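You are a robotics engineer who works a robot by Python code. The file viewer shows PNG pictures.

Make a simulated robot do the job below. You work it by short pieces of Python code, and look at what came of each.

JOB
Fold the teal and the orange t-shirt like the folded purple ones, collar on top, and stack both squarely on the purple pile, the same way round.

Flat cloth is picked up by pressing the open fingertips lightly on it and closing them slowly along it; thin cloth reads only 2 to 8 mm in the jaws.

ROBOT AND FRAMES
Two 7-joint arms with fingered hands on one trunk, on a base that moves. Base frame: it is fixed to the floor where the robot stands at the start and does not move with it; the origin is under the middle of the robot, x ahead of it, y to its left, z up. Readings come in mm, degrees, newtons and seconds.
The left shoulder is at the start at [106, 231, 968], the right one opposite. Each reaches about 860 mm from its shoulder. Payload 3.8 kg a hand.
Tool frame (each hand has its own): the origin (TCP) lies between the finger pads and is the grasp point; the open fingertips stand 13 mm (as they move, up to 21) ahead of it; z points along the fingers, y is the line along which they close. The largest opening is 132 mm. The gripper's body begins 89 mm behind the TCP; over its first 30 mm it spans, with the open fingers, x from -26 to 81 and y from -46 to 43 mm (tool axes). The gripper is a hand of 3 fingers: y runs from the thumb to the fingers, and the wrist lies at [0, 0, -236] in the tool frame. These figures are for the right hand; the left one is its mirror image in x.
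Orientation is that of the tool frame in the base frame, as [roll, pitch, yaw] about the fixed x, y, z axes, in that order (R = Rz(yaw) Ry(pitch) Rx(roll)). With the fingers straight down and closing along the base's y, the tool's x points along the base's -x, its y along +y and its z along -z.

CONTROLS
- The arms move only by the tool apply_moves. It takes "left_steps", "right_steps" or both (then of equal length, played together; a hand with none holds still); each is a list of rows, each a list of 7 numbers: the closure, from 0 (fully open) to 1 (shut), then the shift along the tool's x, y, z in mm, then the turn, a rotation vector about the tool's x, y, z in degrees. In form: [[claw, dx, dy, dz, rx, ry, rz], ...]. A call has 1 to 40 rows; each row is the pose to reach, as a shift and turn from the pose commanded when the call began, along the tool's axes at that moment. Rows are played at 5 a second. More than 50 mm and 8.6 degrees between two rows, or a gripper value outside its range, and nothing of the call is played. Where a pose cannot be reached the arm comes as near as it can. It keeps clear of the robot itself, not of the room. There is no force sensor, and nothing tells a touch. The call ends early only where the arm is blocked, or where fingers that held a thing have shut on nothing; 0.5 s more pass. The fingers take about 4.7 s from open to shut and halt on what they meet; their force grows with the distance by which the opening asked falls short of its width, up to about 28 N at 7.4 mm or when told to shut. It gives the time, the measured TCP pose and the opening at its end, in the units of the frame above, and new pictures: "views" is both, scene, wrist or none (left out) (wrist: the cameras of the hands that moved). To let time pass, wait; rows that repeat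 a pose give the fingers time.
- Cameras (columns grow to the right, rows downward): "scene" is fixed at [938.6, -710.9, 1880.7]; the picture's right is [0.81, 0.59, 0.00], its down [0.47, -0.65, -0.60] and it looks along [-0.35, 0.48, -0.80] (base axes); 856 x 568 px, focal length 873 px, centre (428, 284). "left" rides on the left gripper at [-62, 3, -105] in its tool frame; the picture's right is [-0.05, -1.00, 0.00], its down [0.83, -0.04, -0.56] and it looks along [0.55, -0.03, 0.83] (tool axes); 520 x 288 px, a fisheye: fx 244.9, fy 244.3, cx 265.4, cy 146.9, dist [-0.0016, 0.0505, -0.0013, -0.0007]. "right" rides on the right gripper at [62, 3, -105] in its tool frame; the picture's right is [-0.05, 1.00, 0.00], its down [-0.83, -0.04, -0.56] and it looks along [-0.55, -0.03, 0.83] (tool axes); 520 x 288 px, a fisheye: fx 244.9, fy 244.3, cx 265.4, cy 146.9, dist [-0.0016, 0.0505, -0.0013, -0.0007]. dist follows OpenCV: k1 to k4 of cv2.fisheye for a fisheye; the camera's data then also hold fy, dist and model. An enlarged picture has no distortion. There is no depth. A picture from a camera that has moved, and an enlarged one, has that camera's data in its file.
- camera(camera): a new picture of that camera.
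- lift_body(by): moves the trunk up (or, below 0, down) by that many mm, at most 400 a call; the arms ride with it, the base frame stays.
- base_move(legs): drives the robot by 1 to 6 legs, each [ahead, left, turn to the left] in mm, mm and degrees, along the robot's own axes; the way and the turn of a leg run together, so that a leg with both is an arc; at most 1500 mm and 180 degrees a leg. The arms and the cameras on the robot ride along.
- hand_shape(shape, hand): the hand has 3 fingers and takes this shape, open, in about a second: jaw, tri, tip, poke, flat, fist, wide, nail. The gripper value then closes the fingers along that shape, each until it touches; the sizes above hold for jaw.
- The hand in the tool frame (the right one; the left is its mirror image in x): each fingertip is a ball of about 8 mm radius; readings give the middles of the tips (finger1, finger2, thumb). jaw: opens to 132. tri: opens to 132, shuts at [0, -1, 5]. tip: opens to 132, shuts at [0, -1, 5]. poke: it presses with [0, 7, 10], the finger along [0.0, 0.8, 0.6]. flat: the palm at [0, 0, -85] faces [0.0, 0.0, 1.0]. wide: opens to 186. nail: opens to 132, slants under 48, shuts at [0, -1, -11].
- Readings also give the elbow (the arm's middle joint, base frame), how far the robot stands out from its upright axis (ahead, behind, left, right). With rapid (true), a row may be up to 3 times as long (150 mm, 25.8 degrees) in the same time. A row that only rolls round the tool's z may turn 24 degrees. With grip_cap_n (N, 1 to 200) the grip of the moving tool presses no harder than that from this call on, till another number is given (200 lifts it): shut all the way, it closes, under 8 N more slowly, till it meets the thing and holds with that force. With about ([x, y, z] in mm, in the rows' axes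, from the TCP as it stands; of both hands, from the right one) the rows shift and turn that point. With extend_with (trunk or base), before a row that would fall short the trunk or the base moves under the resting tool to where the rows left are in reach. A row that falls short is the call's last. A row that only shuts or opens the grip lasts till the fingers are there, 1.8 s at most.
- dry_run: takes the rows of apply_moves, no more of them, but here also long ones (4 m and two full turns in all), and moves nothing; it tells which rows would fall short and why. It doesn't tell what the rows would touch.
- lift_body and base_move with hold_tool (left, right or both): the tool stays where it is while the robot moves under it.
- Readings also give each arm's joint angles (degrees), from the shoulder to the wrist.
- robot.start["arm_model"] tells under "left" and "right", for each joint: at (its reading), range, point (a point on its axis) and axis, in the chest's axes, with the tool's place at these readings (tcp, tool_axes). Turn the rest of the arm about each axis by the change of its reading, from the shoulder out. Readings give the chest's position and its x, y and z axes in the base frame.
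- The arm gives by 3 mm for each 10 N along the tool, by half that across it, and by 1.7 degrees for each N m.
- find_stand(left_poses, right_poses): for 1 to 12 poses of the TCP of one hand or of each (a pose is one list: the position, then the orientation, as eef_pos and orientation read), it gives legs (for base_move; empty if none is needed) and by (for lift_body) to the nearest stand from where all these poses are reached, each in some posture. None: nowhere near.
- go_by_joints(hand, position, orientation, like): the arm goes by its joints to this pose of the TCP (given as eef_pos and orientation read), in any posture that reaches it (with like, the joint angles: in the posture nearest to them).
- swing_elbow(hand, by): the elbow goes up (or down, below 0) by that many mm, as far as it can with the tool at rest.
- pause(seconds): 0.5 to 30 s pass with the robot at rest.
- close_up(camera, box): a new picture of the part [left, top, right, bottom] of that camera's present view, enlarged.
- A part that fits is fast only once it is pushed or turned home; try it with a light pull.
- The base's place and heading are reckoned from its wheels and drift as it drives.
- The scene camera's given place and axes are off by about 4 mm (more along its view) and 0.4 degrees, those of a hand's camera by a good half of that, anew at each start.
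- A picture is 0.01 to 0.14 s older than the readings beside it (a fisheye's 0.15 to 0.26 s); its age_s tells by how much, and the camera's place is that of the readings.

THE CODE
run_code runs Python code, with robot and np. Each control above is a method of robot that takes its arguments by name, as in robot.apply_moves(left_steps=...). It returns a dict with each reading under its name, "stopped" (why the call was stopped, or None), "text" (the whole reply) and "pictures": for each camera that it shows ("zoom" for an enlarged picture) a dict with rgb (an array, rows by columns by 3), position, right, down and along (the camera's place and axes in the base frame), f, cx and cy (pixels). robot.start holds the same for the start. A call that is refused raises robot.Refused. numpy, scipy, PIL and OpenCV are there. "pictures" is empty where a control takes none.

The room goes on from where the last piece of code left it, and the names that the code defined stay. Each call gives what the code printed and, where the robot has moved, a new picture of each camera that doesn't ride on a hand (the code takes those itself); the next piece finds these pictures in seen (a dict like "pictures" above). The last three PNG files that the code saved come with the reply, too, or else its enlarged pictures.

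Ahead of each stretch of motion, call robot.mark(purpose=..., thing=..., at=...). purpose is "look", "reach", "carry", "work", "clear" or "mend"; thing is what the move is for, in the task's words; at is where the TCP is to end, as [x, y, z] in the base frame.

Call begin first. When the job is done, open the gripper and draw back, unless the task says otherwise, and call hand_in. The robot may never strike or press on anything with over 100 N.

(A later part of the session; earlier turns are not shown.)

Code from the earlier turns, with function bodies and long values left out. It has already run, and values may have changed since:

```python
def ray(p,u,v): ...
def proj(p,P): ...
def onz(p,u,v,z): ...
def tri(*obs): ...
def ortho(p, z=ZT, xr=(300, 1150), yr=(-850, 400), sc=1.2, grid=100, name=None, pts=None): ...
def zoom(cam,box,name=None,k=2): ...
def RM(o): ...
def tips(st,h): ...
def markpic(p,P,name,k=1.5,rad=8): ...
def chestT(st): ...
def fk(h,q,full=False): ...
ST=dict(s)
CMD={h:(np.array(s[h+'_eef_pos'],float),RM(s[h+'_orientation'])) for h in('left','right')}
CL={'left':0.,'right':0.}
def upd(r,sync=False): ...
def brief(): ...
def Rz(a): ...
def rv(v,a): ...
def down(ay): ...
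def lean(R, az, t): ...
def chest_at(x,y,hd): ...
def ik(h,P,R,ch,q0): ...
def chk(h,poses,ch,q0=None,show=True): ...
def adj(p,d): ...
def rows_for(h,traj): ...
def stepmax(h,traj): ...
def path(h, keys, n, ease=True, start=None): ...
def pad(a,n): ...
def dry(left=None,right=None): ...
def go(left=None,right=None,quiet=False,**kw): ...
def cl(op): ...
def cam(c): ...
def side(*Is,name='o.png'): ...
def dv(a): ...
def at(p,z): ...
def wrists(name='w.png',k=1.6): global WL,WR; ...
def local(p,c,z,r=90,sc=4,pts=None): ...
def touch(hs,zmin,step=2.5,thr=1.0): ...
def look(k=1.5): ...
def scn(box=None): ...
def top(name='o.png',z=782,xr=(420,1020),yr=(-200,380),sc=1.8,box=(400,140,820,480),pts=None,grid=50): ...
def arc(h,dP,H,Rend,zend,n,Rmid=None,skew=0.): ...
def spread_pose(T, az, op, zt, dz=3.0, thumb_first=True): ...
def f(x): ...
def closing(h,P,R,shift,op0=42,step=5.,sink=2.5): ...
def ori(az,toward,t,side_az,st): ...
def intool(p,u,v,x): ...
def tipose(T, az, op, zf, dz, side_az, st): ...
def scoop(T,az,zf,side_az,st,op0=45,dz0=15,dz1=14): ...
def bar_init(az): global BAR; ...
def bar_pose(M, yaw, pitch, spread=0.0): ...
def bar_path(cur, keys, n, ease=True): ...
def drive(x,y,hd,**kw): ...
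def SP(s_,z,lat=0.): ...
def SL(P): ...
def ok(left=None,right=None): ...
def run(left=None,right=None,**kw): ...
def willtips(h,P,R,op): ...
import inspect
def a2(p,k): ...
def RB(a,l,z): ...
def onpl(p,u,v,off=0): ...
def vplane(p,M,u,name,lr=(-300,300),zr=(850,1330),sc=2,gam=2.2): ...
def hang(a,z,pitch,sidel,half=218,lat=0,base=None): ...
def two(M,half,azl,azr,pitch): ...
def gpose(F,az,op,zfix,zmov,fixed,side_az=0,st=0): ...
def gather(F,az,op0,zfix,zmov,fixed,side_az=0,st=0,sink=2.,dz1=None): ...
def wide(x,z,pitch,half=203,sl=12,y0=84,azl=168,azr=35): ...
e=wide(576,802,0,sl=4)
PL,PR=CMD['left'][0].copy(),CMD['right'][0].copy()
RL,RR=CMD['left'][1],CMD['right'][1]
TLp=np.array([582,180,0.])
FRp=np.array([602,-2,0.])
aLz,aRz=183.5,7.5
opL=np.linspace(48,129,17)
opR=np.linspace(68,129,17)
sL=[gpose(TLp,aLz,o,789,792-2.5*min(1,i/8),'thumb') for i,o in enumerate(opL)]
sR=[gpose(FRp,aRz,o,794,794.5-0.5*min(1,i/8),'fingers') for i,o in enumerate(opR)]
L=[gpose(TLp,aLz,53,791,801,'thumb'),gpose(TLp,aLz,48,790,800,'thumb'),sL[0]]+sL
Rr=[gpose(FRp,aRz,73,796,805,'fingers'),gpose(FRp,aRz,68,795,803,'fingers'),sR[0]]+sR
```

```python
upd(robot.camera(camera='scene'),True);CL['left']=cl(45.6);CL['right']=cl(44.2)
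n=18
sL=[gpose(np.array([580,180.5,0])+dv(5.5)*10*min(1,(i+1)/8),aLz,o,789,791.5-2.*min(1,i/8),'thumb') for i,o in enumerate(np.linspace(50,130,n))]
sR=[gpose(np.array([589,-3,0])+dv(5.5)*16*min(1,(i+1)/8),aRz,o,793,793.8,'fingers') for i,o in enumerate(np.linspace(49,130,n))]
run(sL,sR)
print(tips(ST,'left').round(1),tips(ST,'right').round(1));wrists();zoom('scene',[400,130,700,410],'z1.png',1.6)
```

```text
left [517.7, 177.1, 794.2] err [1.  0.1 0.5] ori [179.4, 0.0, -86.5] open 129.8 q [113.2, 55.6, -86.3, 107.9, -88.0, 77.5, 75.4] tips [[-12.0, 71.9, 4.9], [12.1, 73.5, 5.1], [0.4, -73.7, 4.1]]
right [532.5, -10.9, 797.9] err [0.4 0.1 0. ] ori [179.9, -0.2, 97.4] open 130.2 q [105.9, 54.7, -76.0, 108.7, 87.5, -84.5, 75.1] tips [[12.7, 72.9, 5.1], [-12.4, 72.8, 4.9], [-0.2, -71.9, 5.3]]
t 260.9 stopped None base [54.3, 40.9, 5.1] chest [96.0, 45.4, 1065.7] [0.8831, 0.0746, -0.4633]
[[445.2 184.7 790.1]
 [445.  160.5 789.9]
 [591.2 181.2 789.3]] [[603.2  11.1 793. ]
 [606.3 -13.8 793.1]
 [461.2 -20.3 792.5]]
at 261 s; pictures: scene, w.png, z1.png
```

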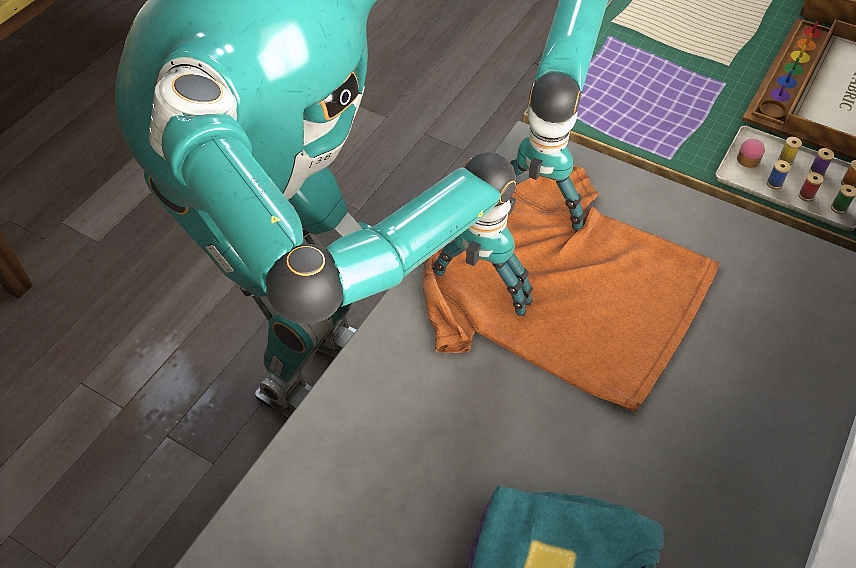

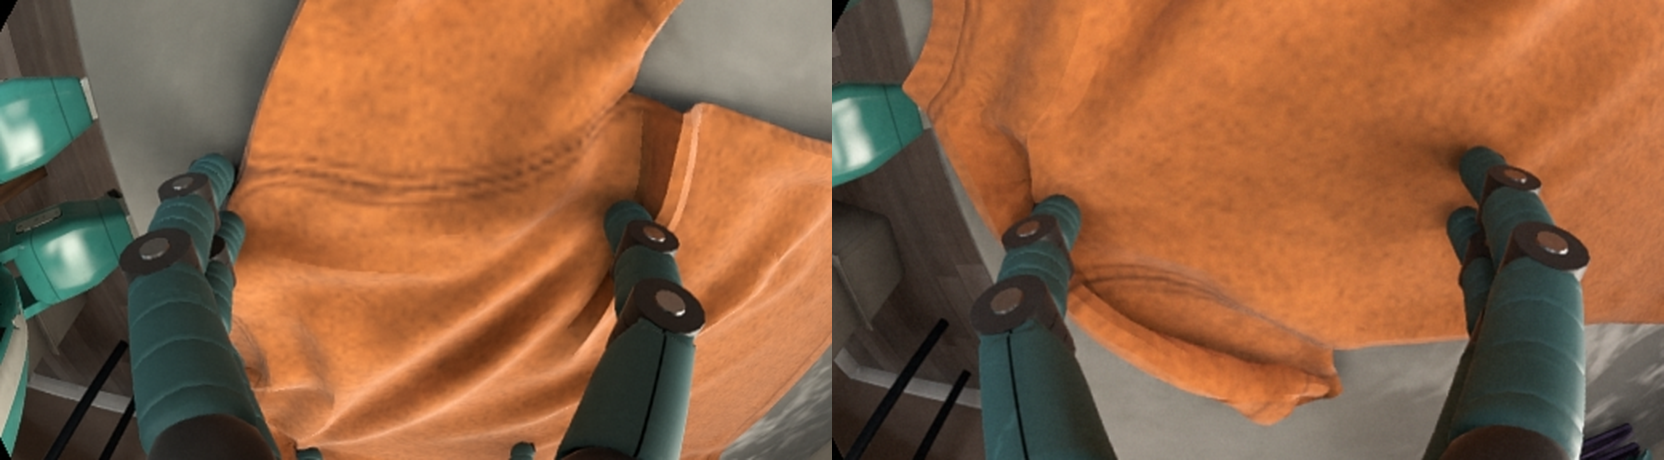

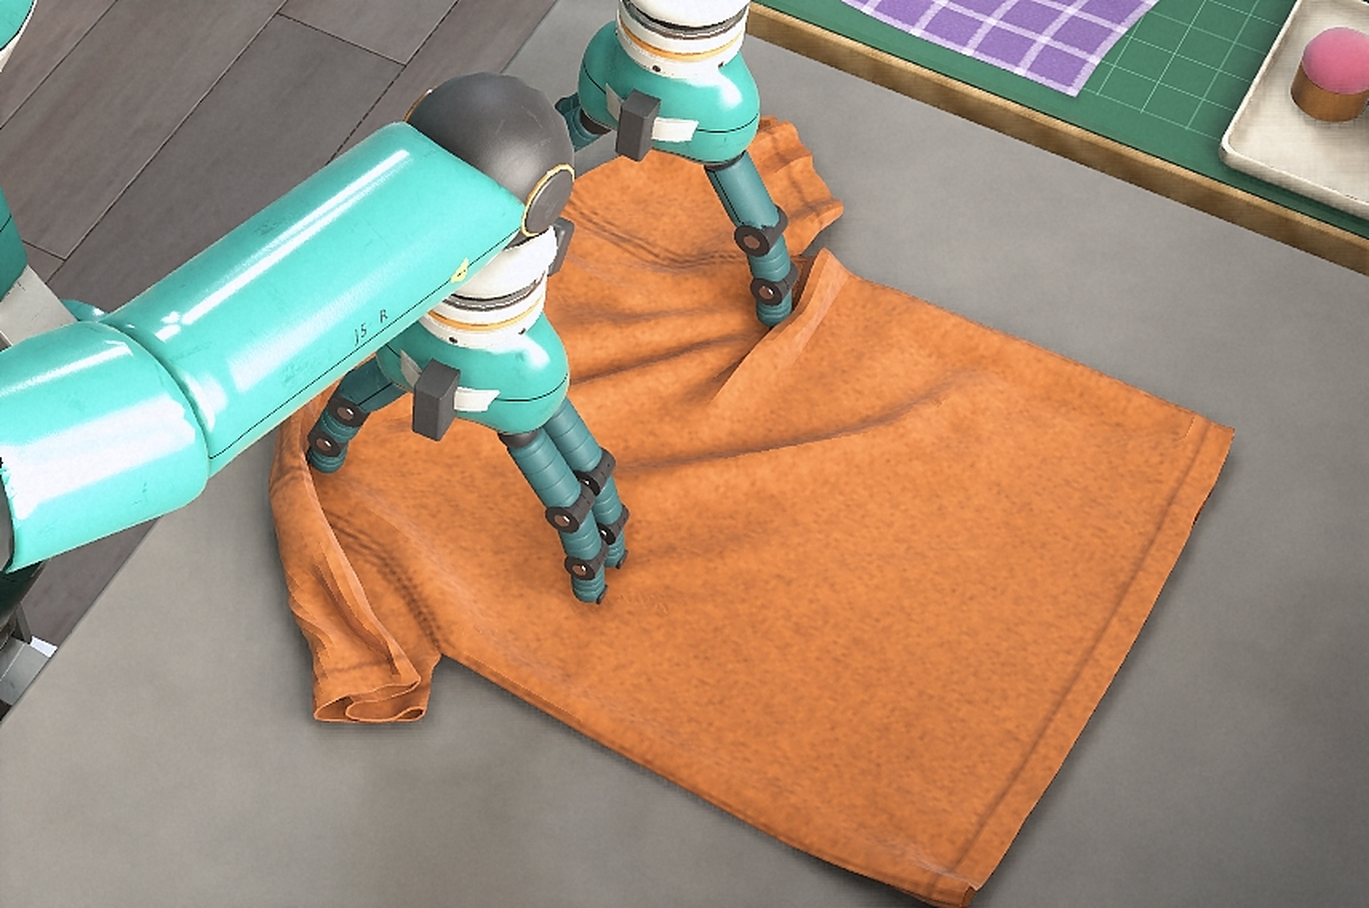

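```python
PL,PR=CMD['left'][0].copy(),CMD['right'][0].copy();RL,RR=CMD['left'][1],CMD['right'][1]
robot.mark(purpose='clear',thing='orange t-shirt (upper back)',at=[530,-50,865])
L=path('left',[(0.35,PL+[0,0,30],RL,cl(130)),(1,PL+[25,15,75],down(180),cl(98))],8,ease=False)
Rr=path('right',[(0.35,PR+[0,0,30],RR,cl(130)),(1,PR+[-15,-50,70],down(20),cl(98))],8,ease=False)
run(L,Rr)
wrists();p=top(xr=(340,940),yr=(-220,400),sc=1.7);zoom('scene',[390,130,700,410],'z1.png',1.6)
```

```text
left [542.3, 191.9, 869.0] err [ 0.6 -0.1  0.3] ori [179.9, -0.2, -89.8] open 97.7 q [119.7, 58.8, -83.0, 103.6, -80.2, 83.7, 65.7] tips [[-11.9, 54.3, 6.1], [11.7, 55.6, 6.2], [0.2, -56.7, 5.1]]
right [517.8, -60.7, 867.8] err [ 0.7  0.3 -0.1] ori [179.9, -0.3, 110.0] open 98.4 q [109.7, 66.1, -71.1, 116.4, 96.1, -89.1, 60.2] tips [[12.7, 56.1, 5.4], [-11.9, 56.6, 5.4], [0.0, -58.2, 4.8]]
t 263.5 stopped None base [54.3, 40.9, 5.1] chest [96.1, 45.4, 1066.1] [0.8832, 0.0746, -0.4629]
at 264 s; pictures: scene, w.png, o.png, z1.png
```

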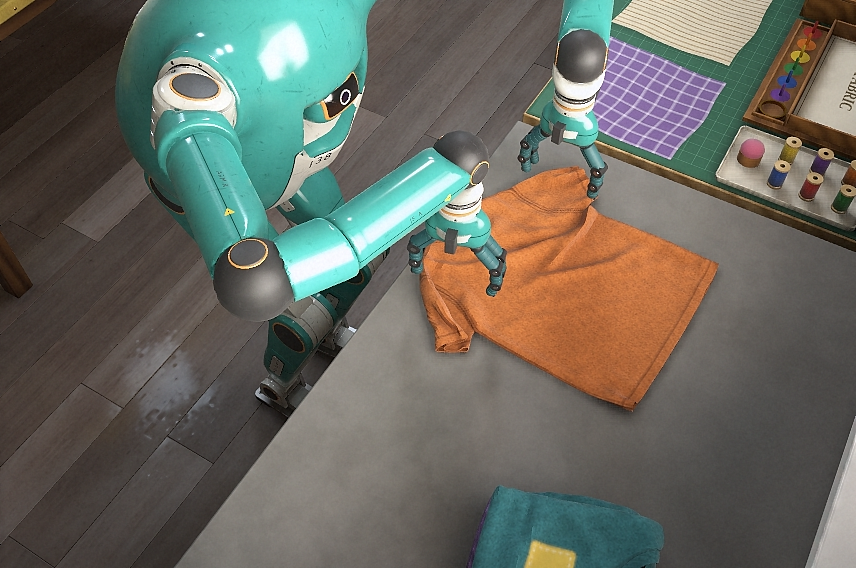

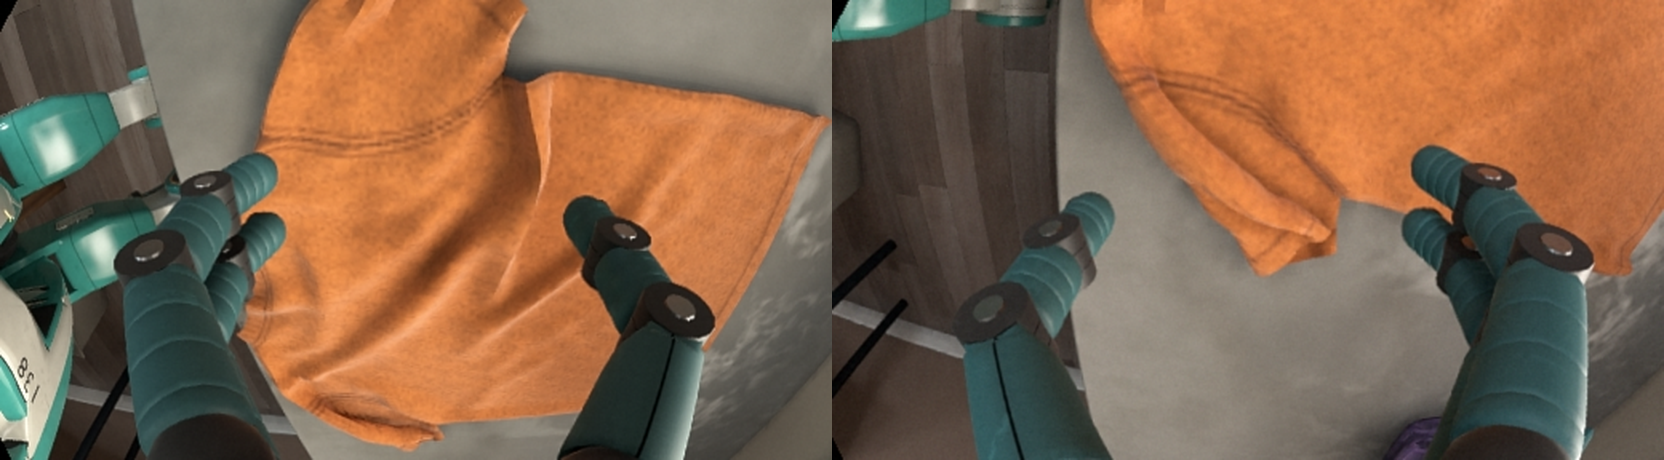

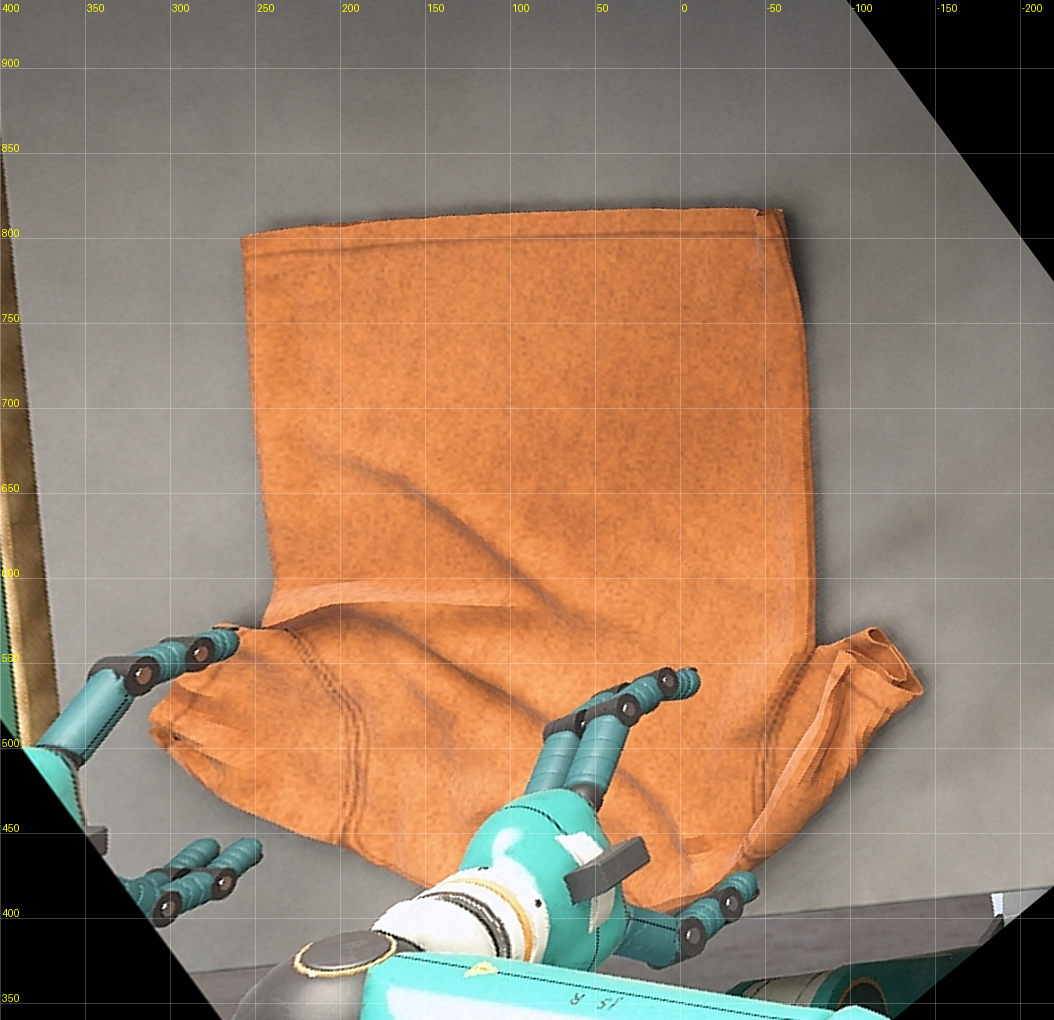

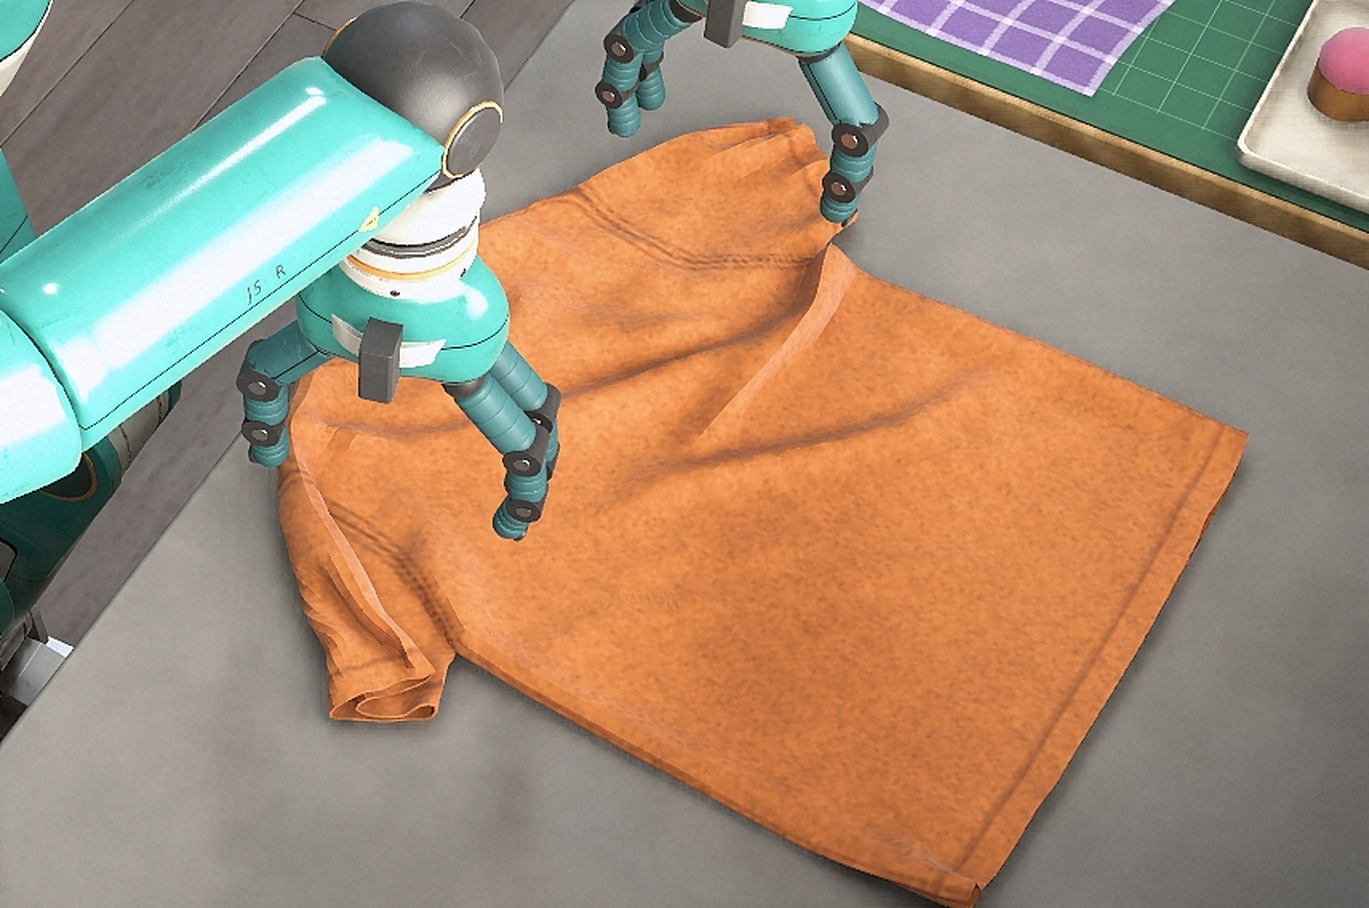

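```python
TLp=np.array([620,204,0.]);FRp=np.array([540,-42,0.]);aLz,aRz=184,58
n=21
sL=[gpose(TLp,aLz,o,789,789.8,'thumb') for o in np.r_[np.linspace(98,124,8),[124]*(n-8)]]
sR=[gpose(FRp,aRz,o,793,797.5,'fingers') for o in np.linspace(13,116,n)]
L=path('left',[(0.7,sL[0][0]+[-6,-2,45],sL[0][1],cl(98)),(1,sL[0][0]+[0,0,26],sL[0][1],cl(98))],16,ease=False)
Rr=path('right',[(0.7,sR[0][0]+[-2,-4,48],down(52),cl(38)),(1,sR[0][0]+[0,0,28],sR[0][1],cl(13))],16,ease=False)
robot.mark(purpose='mend',thing='orange t-shirt (smooth the right sleeve and the left armpit)',at=[float(v) for v in sR[-1][0]])
run(L,Rr)
wrists();side(local(WL,(570,204),786,pts=tips(ST,'left')),local(WR,(520,-70),792,pts=tips(ST,'right')))
```

```text
left [563.3, 200.4, 820.1] err [0.5 0.4 0.2] ori [179.3, -0.1, -86.1] open 97.2 q [114.9, 56.3, -85.1, 98.2, -84.0, 80.2, 65.5] tips [[-12.7, 55.9, 4.9], [12.0, 57.1, 4.5], [-0.1, -57.9, 3.2]]
right [533.0, -53.3, 827.3] err [ 0.5  0.8 -0.4] ori [-173.6, -0.1, 148.1] open 15.5 q [107.3, 58.1, -73.8, 107.5, 93.0, -93.0, 20.2] tips [[11.9, 13.2, 4.2], [-12.2, 13.9, 4.1], [0.7, -12.3, 2.6]]
t 267.2 stopped None base [54.3, 40.9, 5.1] chest [95.9, 45.4, 1066.2] [0.8834, 0.0746, -0.4627]
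at 267 s; pictures: scene, w.png, o.png
```

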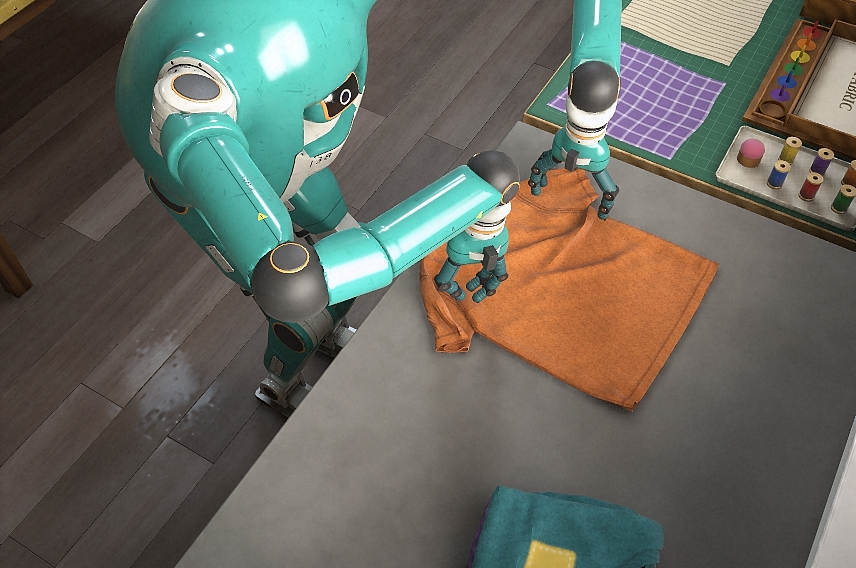

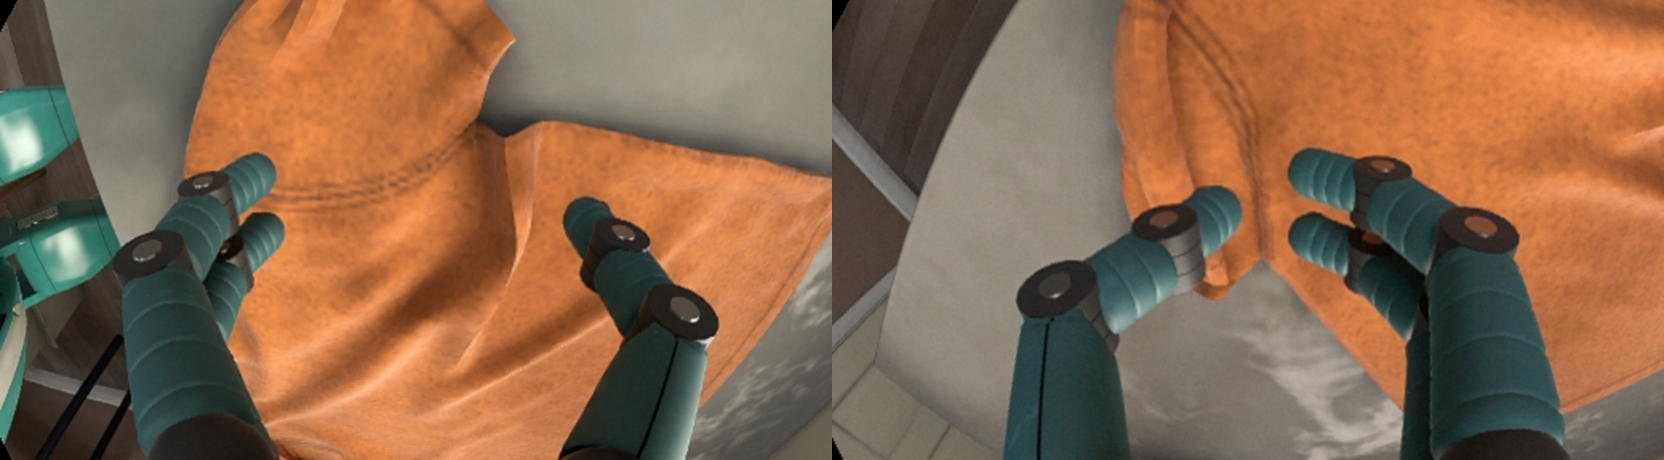

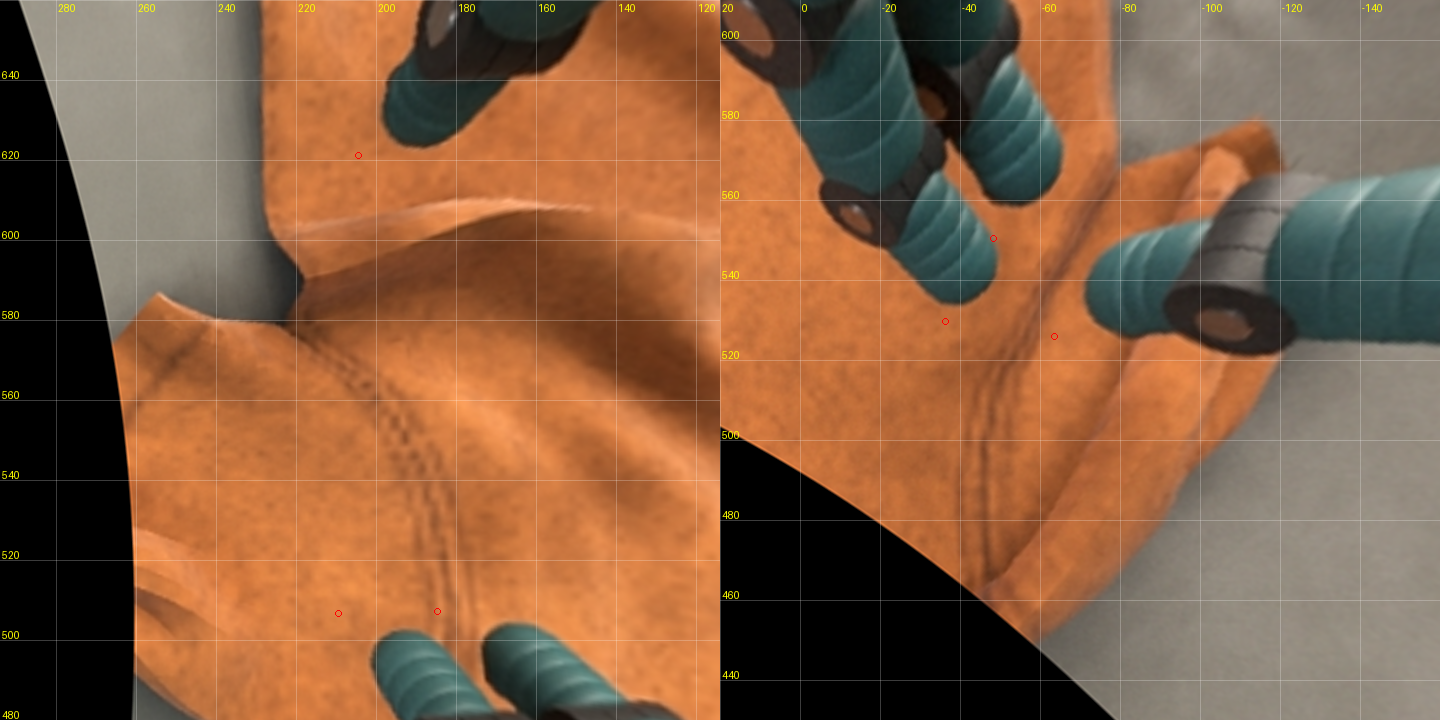

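```python
TLp=np.array([626,198,0.]);FRp=np.array([546,-52,0.])
n=20
sL=[gpose(TLp,aLz,o,789,789.8,'thumb') for o in np.r_[np.linspace(98,122,7),[122]*(n-7)]]
sR=[gpose(FRp,aRz,o,793,797,'fingers') for o in np.linspace(16,114,n)]
L=path('left',[(1,)+sL[0]],4)+sL;Rr=path('right',[(1,)+sR[0]],4)+sR
run(L,Rr)
print(tips(ST,'left').round(1),tips(ST,'right').round(1));wrists();zoom('scene',[390,130,700,410],'z1.png',1.6)
```

```text
left [557.6, 193.0, 794.1] err [ 0.8 -0.2  0.2] ori [179.4, -0.1, -86.1] open 122.5 q [112.6, 54.7, -85.9, 98.8, -86.6, 78.0, 67.4] tips [[-11.5, 69.0, 4.6], [12.1, 68.9, 6.5], [0.3, -70.0, 3.9]]
right [512.0, -107.0, 799.5] err [0.6 0.4 0. ] ori [-178.9, -0.1, 148.0] open 112.8 q [100.3, 70.9, -73.8, 119.4, 88.4, -83.7, 18.5] tips [[11.5, 64.8, 4.9], [-12.3, 64.5, 4.7], [0.4, -66.3, 4.5]]
t 272.5 stopped None base [54.3, 40.9, 5.1] chest [95.7, 45.5, 1066.4] [0.8836, 0.0746, -0.4622]
[[487.9 199.8 790.2]
 [489.6 176.2 788.3]
 [627.4 197.5 789.5]] [[ 536.5  -46.   793.4]
 [ 556.5  -58.9  793.5]
 [ 476.5 -163.1  796.3]]
at 273 s; pictures: scene, w.png, z1.png
```

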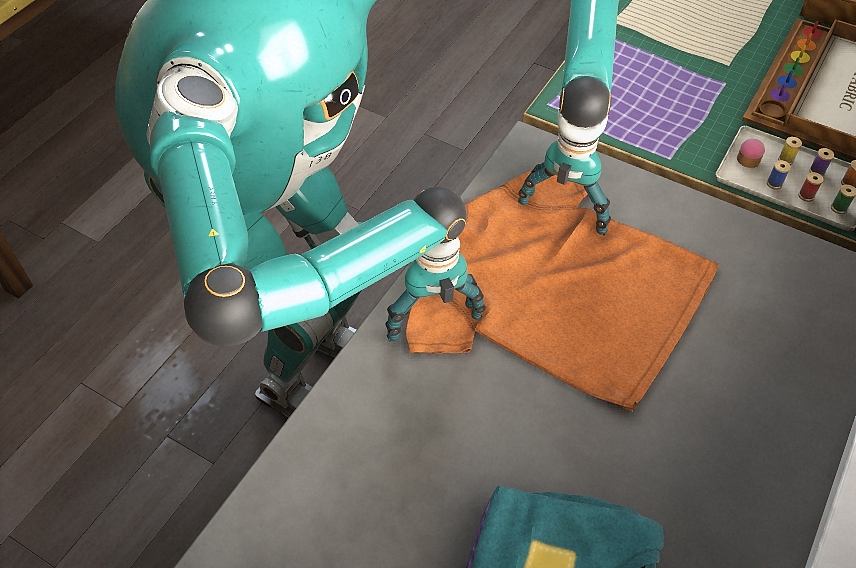

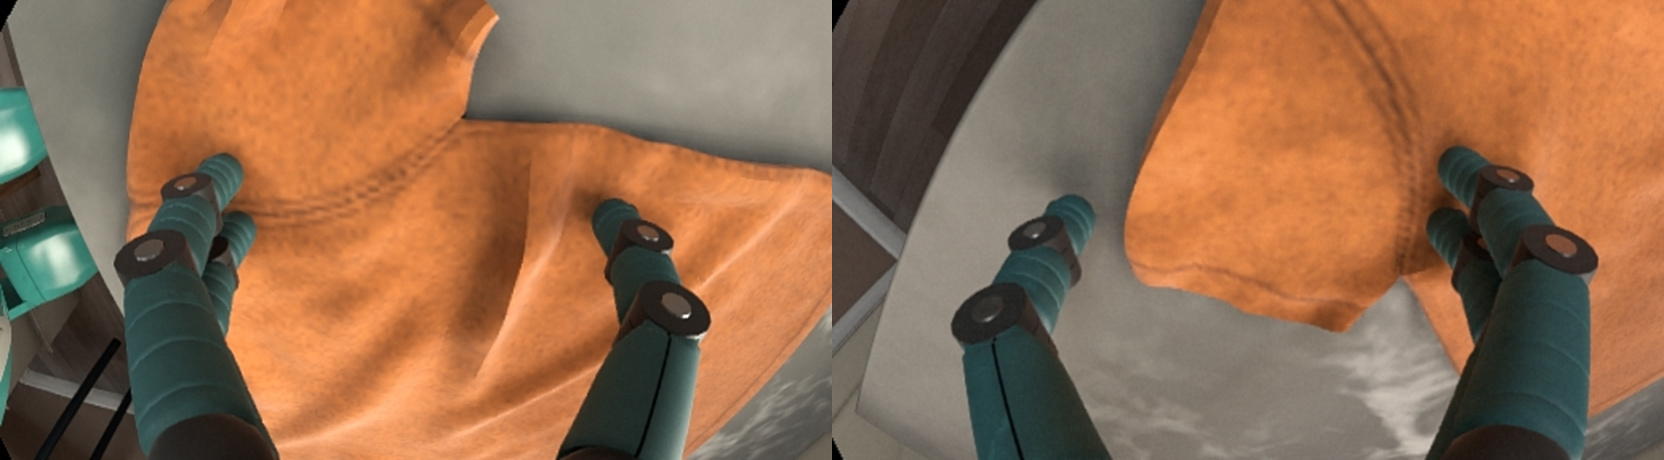

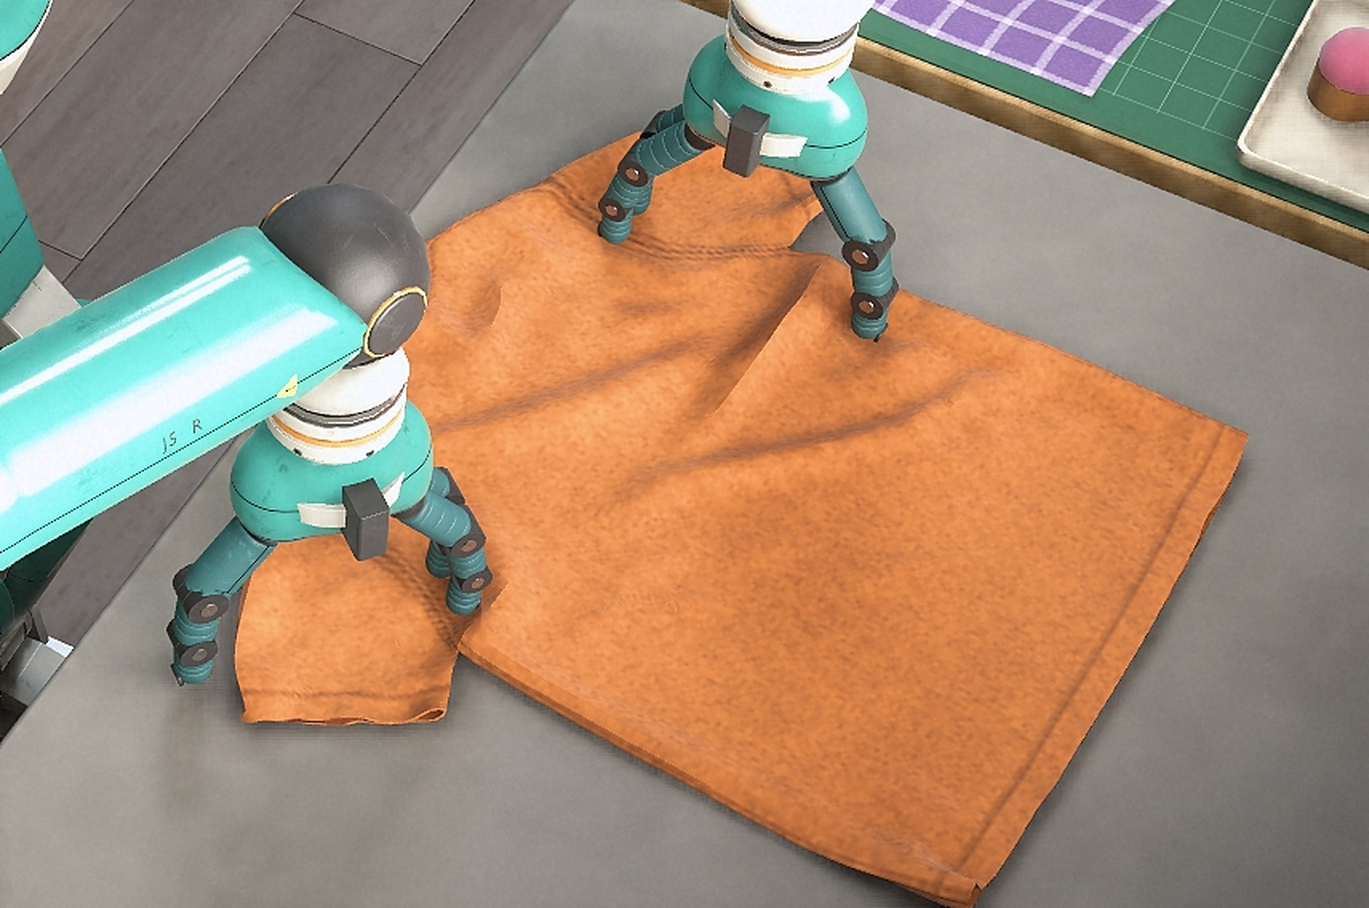

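```python
PL,PR=CMD['left'][0].copy(),CMD['right'][0].copy();RL,RR=CMD['left'][1],CMD['right'][1]
robot.mark(purpose='clear',thing='orange t-shirt (laid flat)',at=[560,-190,885])
L=path('left',[(0.25,PL+[0,0,32],RL,CL['left']),(1,np.array([520,270,885.]),down(110),cl(66))],14,ease=False)
Rr=path('right',[(0.25,PR+[0,0,32],RR,CL['right']),(1,np.array([600,-150,885.]),down(90),cl(58))],14,ease=False)
run(L,Rr)
wrists();p=top(xr=(340,900),yr=(-220,400),sc=1.8,box=(370,130,760,430));zoom('scene',[390,130,700,410],'z1.png',1.6)
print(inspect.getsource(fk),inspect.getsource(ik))
```

```text
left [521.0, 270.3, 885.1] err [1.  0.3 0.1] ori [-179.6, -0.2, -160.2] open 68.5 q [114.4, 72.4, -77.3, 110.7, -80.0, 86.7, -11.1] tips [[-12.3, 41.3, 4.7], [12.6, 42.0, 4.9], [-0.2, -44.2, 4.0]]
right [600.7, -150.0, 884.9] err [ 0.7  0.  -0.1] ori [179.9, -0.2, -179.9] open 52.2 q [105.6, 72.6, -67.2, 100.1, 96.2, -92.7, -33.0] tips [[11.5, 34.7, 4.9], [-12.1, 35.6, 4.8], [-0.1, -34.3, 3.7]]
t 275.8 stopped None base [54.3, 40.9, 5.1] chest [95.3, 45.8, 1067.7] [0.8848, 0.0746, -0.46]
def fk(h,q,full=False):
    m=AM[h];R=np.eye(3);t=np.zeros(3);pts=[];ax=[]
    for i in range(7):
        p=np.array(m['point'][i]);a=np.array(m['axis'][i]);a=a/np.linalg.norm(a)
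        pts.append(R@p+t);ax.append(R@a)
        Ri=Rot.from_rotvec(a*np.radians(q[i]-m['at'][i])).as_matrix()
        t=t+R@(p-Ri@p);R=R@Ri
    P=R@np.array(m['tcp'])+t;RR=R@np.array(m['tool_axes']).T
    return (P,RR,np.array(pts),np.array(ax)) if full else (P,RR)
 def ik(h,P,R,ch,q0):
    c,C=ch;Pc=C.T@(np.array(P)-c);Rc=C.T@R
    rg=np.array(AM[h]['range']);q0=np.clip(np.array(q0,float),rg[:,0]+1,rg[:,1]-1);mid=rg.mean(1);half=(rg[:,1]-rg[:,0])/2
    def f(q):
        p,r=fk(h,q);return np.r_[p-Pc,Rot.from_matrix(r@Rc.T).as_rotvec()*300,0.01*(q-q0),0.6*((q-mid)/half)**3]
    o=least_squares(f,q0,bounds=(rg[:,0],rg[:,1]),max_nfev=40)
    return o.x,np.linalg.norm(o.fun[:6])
at 276 s; pictures: scene, w.png, o.png, z1.png
```

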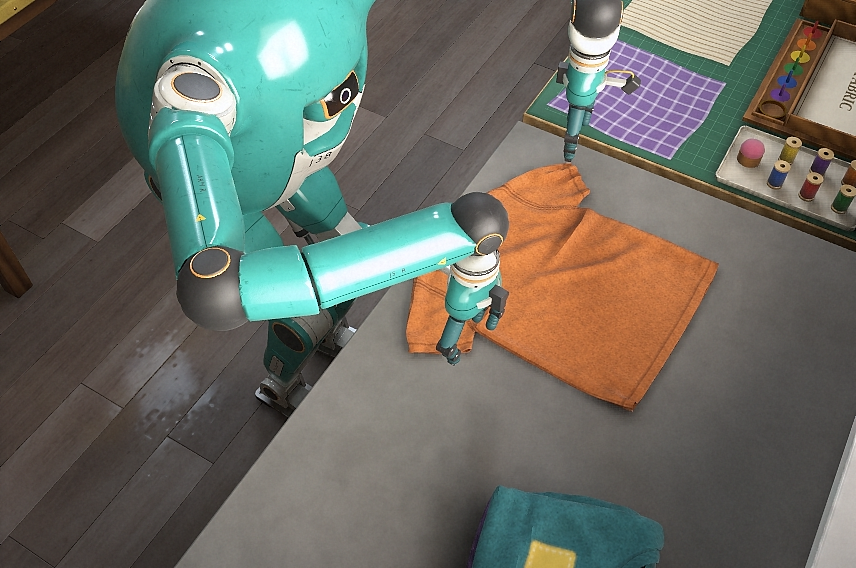

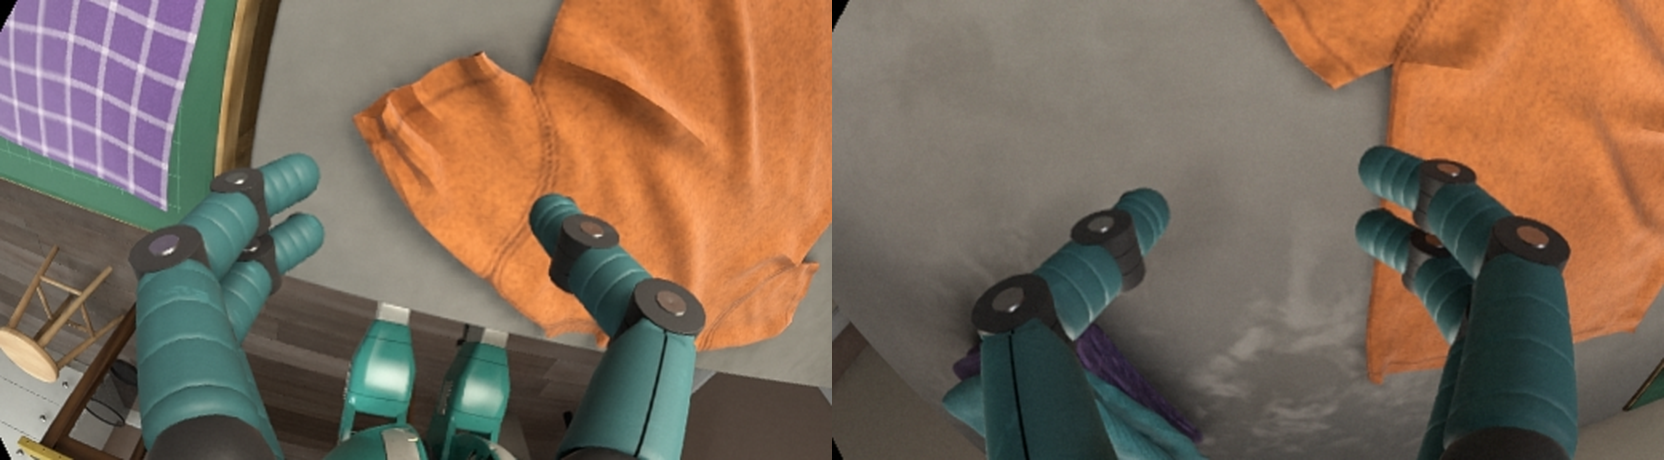

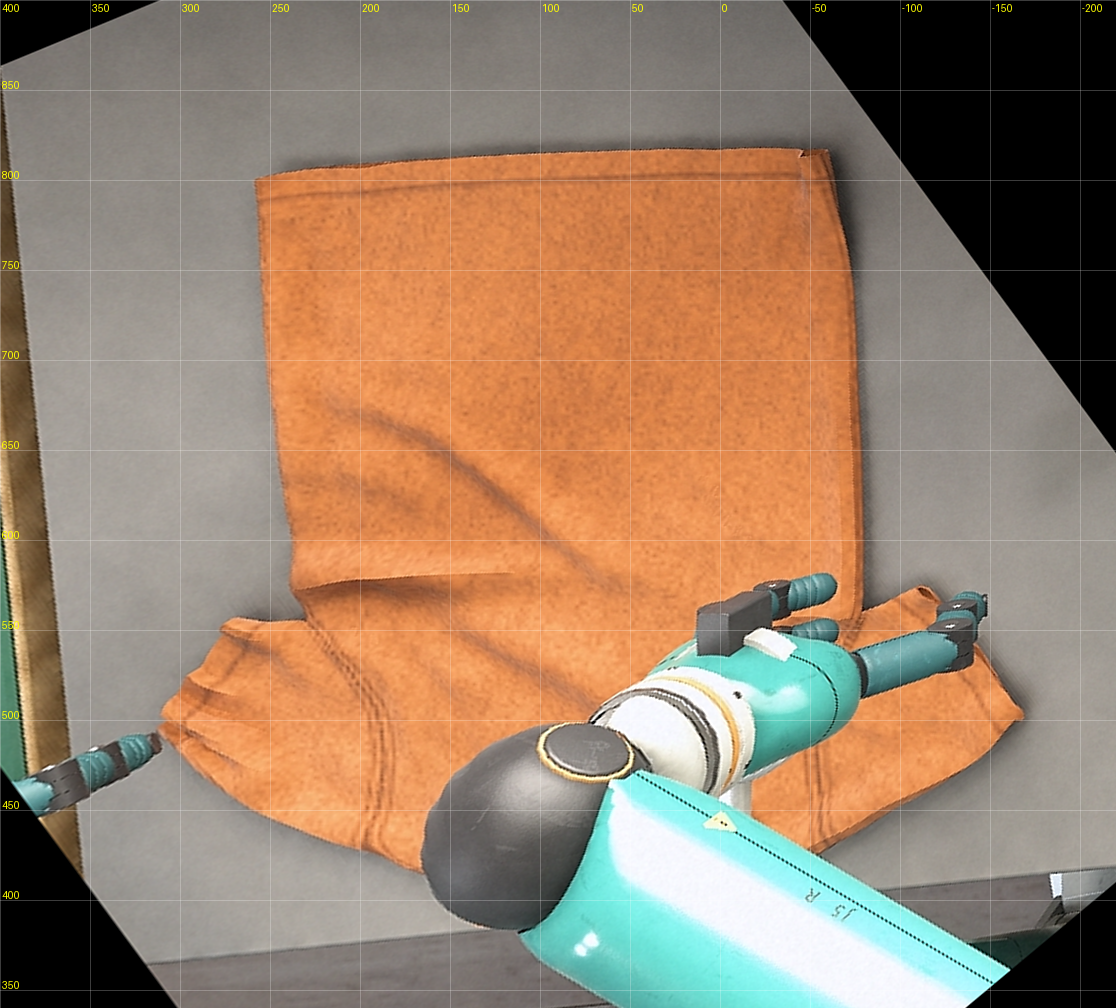

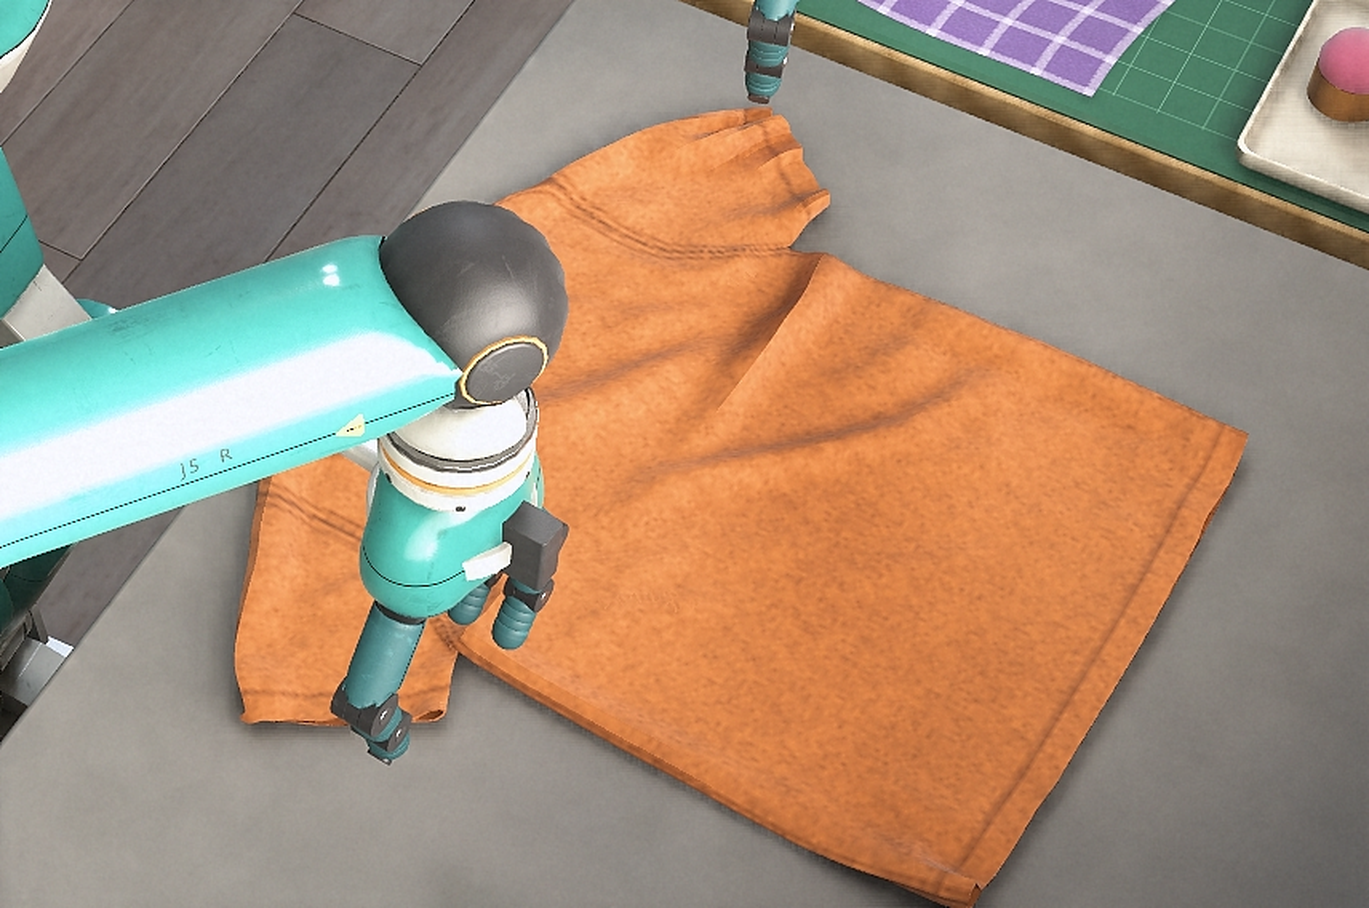

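```python
def segd(a,b,c,d):
    s=np.linspace(0,1,14)[:,None];A=a+(b-a)*s;Bq=c+(d-c)*s
    return np.min(np.linalg.norm(A[:,None]-Bq[None],axis=2))
def armpts(h,q,ch):
    P,R,pts,_=fk(h,q,True);W=lambda v:ch[0]+ch[1]@v
    return [W(pts[1]),W(pts[3]),W(pts[5]),W(P)]
def evalstand(B,PLs,PRs,show=False):
    ch=chest_at(*B);ql=np.array(ST['left_joint angles']);qr=np.array(ST['right_joint angles']);me=0;md=1e9;mq4=200;Mq4=0
    for a,b in zip(PLs,PRs):
        ql,el=ik('left',a[0],a[1],ch,ql);qr,er=ik('right',b[0],b[1],ch,qr)
        A=armpts('left',ql,ch);Bb=armpts('right',qr,ch)
        d=min(segd(A[i],A[i+1],Bb[j],Bb[j+1]) for i in range(3) for j in range(3))
        me=max(me,el,er);md=min(md,d);mq4=min(mq4,ql[3],qr[3]);Mq4=max(Mq4,ql[3],qr[3])
        if show: print(ql.round(),round(el,1),qr.round(),round(er,1),round(d))
    return round(me,1),round(md),round(mq4),round(Mq4)
AX=3.8
LF_L=[((519,281,794),lean(down(63),243,4)),((518,160,890),down(94)),((525,55,808),lean(down(122),-58,16)),((545,10,810),down(122))]
LF_R=[((775,238,798),ori(94,274,4,AX,0.01)),((780,180,845),ori(94,274,8,AX,5)),((783,135,806),ori(94,274,20,AX,5)),((786,85,806),ori(94,274,1,AX,5))]
for B in[(165,250,5),(165,290,5),(160,330,5),(160,200,15),(150,250,15),(140,180,25)]:
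    print(B,evalstand(B,LF_L,LF_R))
RF_R=[((528,-130,798),lean(down(125),125,4)),((513,-14,890),down(94)),((506,92,815),lean(down(65),65,16)),((525,135,817),down(65))]
RF_L=[((788,-50,794),ori(94,94,4,AX,0.01)),((785,5,845),ori(94,94,8,AX,5)),((783,46,804),ori(94,94,20,AX,5)),((780,96,804),ori(94,94,1,AX,5))]
for B in[(195,-60,5),(200,-100,5),(200,-140,5),(185,-20,-5),(190,-70,-5),(170,20,-15)]:
    print(B,evalstand(B,RF_L,RF_R))
```

```text
(165, 250, 5) (np.float64(0.0), 110, 57, 122)
(165, 290, 5) (np.float64(0.0), 96, 38, 117)
(160, 330, 5) (np.float64(23.8), 97, 31, 110)
(160, 200, 15) (np.float64(0.0), 127, 60, 117)
(150, 250, 15) (np.float64(3.6), 115, 36, 110)
(140, 180, 25) (np.float64(0.0), 123, 45, 105)
(195, -60, 5) (np.float64(0.0), 146, 53, 139)
(200, -100, 5) (np.float64(0.0), 134, 63, 135)
(200, -140, 5) (np.float64(0.0), 121, 68, 129)
(185, -20, -5) (np.float64(0.0), 158, 61, 132)
(190, -70, -5) (np.float64(0.0), 136, 72, 128)
(170, 20, -15) (np.float64(0.0), 163, 66, 122)
at 276 s; pictures: none, as the robot has not moved
```

```python
print(evalstand((160,200,15),LF_L,LF_R,True))
for hd in(5,12,20):
    for by in(60,110,160,210):
        bx=399.4-0.0973*by-212-abs(hd-5.6)*1.0
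        print('L',(round(bx),by,hd),evalstand((bx,by,hd),LF_L,LF_R))
for hd in(5,-2,-10):
    for by in(90,40,-10):
        bx=399.4-0.0973*by-212-abs(hd-5.6)*1.0
        print('R',(round(bx),by,hd),evalstand((bx,by,hd),RF_L,RF_R))
```

```text
[115.  40. -83. 117. -90.  78. -31.] 0.0 [110.  45. -78.  73.  89. -88. -27.] 0.0 238
[133.  21. -79. 101. -77.  83.   6.] 0.0 [115.  56. -82.  85.  89. -90. -24.] 0.0 193
[125.   9. -84.  97. -99.  68.  44.] 0.0 [116.  54. -91.  84.  86. -92. -22.] 0.0 145
[130. -10. -82.  60. -83.  82.  24.] 0.0 [109.  73. -84.  94.  91. -76. -33.] 0.0 127
(np.float64(0.0), 127, 60, 117)
L (181, 60, 5) (np.float64(65.9), 25, 2, 138)
L (176, 110, 5) (np.float64(0.0), 146, 32, 136)
L (171, 160, 5) (np.float64(0.0), 137, 50, 132)
L (166, 210, 5) (np.float64(0.0), 123, 60, 127)
L (175, 60, 12) (np.float64(0.0), 165, 30, 131)
L (170, 110, 12) (np.float64(0.0), 158, 50, 128)
L (165, 160, 12) (np.float64(0.0), 144, 62, 124)
L (161, 210, 12) (np.float64(0.0), 127, 61, 119)
L (167, 60, 20) (np.float64(0.0), 174, 51, 121)
L (162, 110, 20) (np.float64(0.0), 155, 64, 119)
L (157, 160, 20) (np.float64(0.0), 135, 65, 115)
L (153, 210, 20) (np.float64(0.0), 118, 46, 110)
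R (178, 90, 5) (np.float64(43.3), 37, 2, 143)
R (183, 40, 5) (np.float64(62.1), 20, 2, 143)
R (188, -10, 5) (np.float64(0.0), 152, 34, 142)
R (171, 90, -2) (np.float64(62.3), 38, 2, 136)
R (176, 40, -2) (np.float64(0.0), 169, 28, 136)
R (181, -10, -2) (np.float64(0.0), 163, 51, 134)
R (163, 90, -10) (np.float64(0.0), 182, 21, 127)
R (168, 40, -10) (np.float64(0.0), 179, 50, 127)
R (173, -10, -10) (np.float64(0.0), 157, 64, 125)
at 276 s; pictures: none, as the robot has not moved
```

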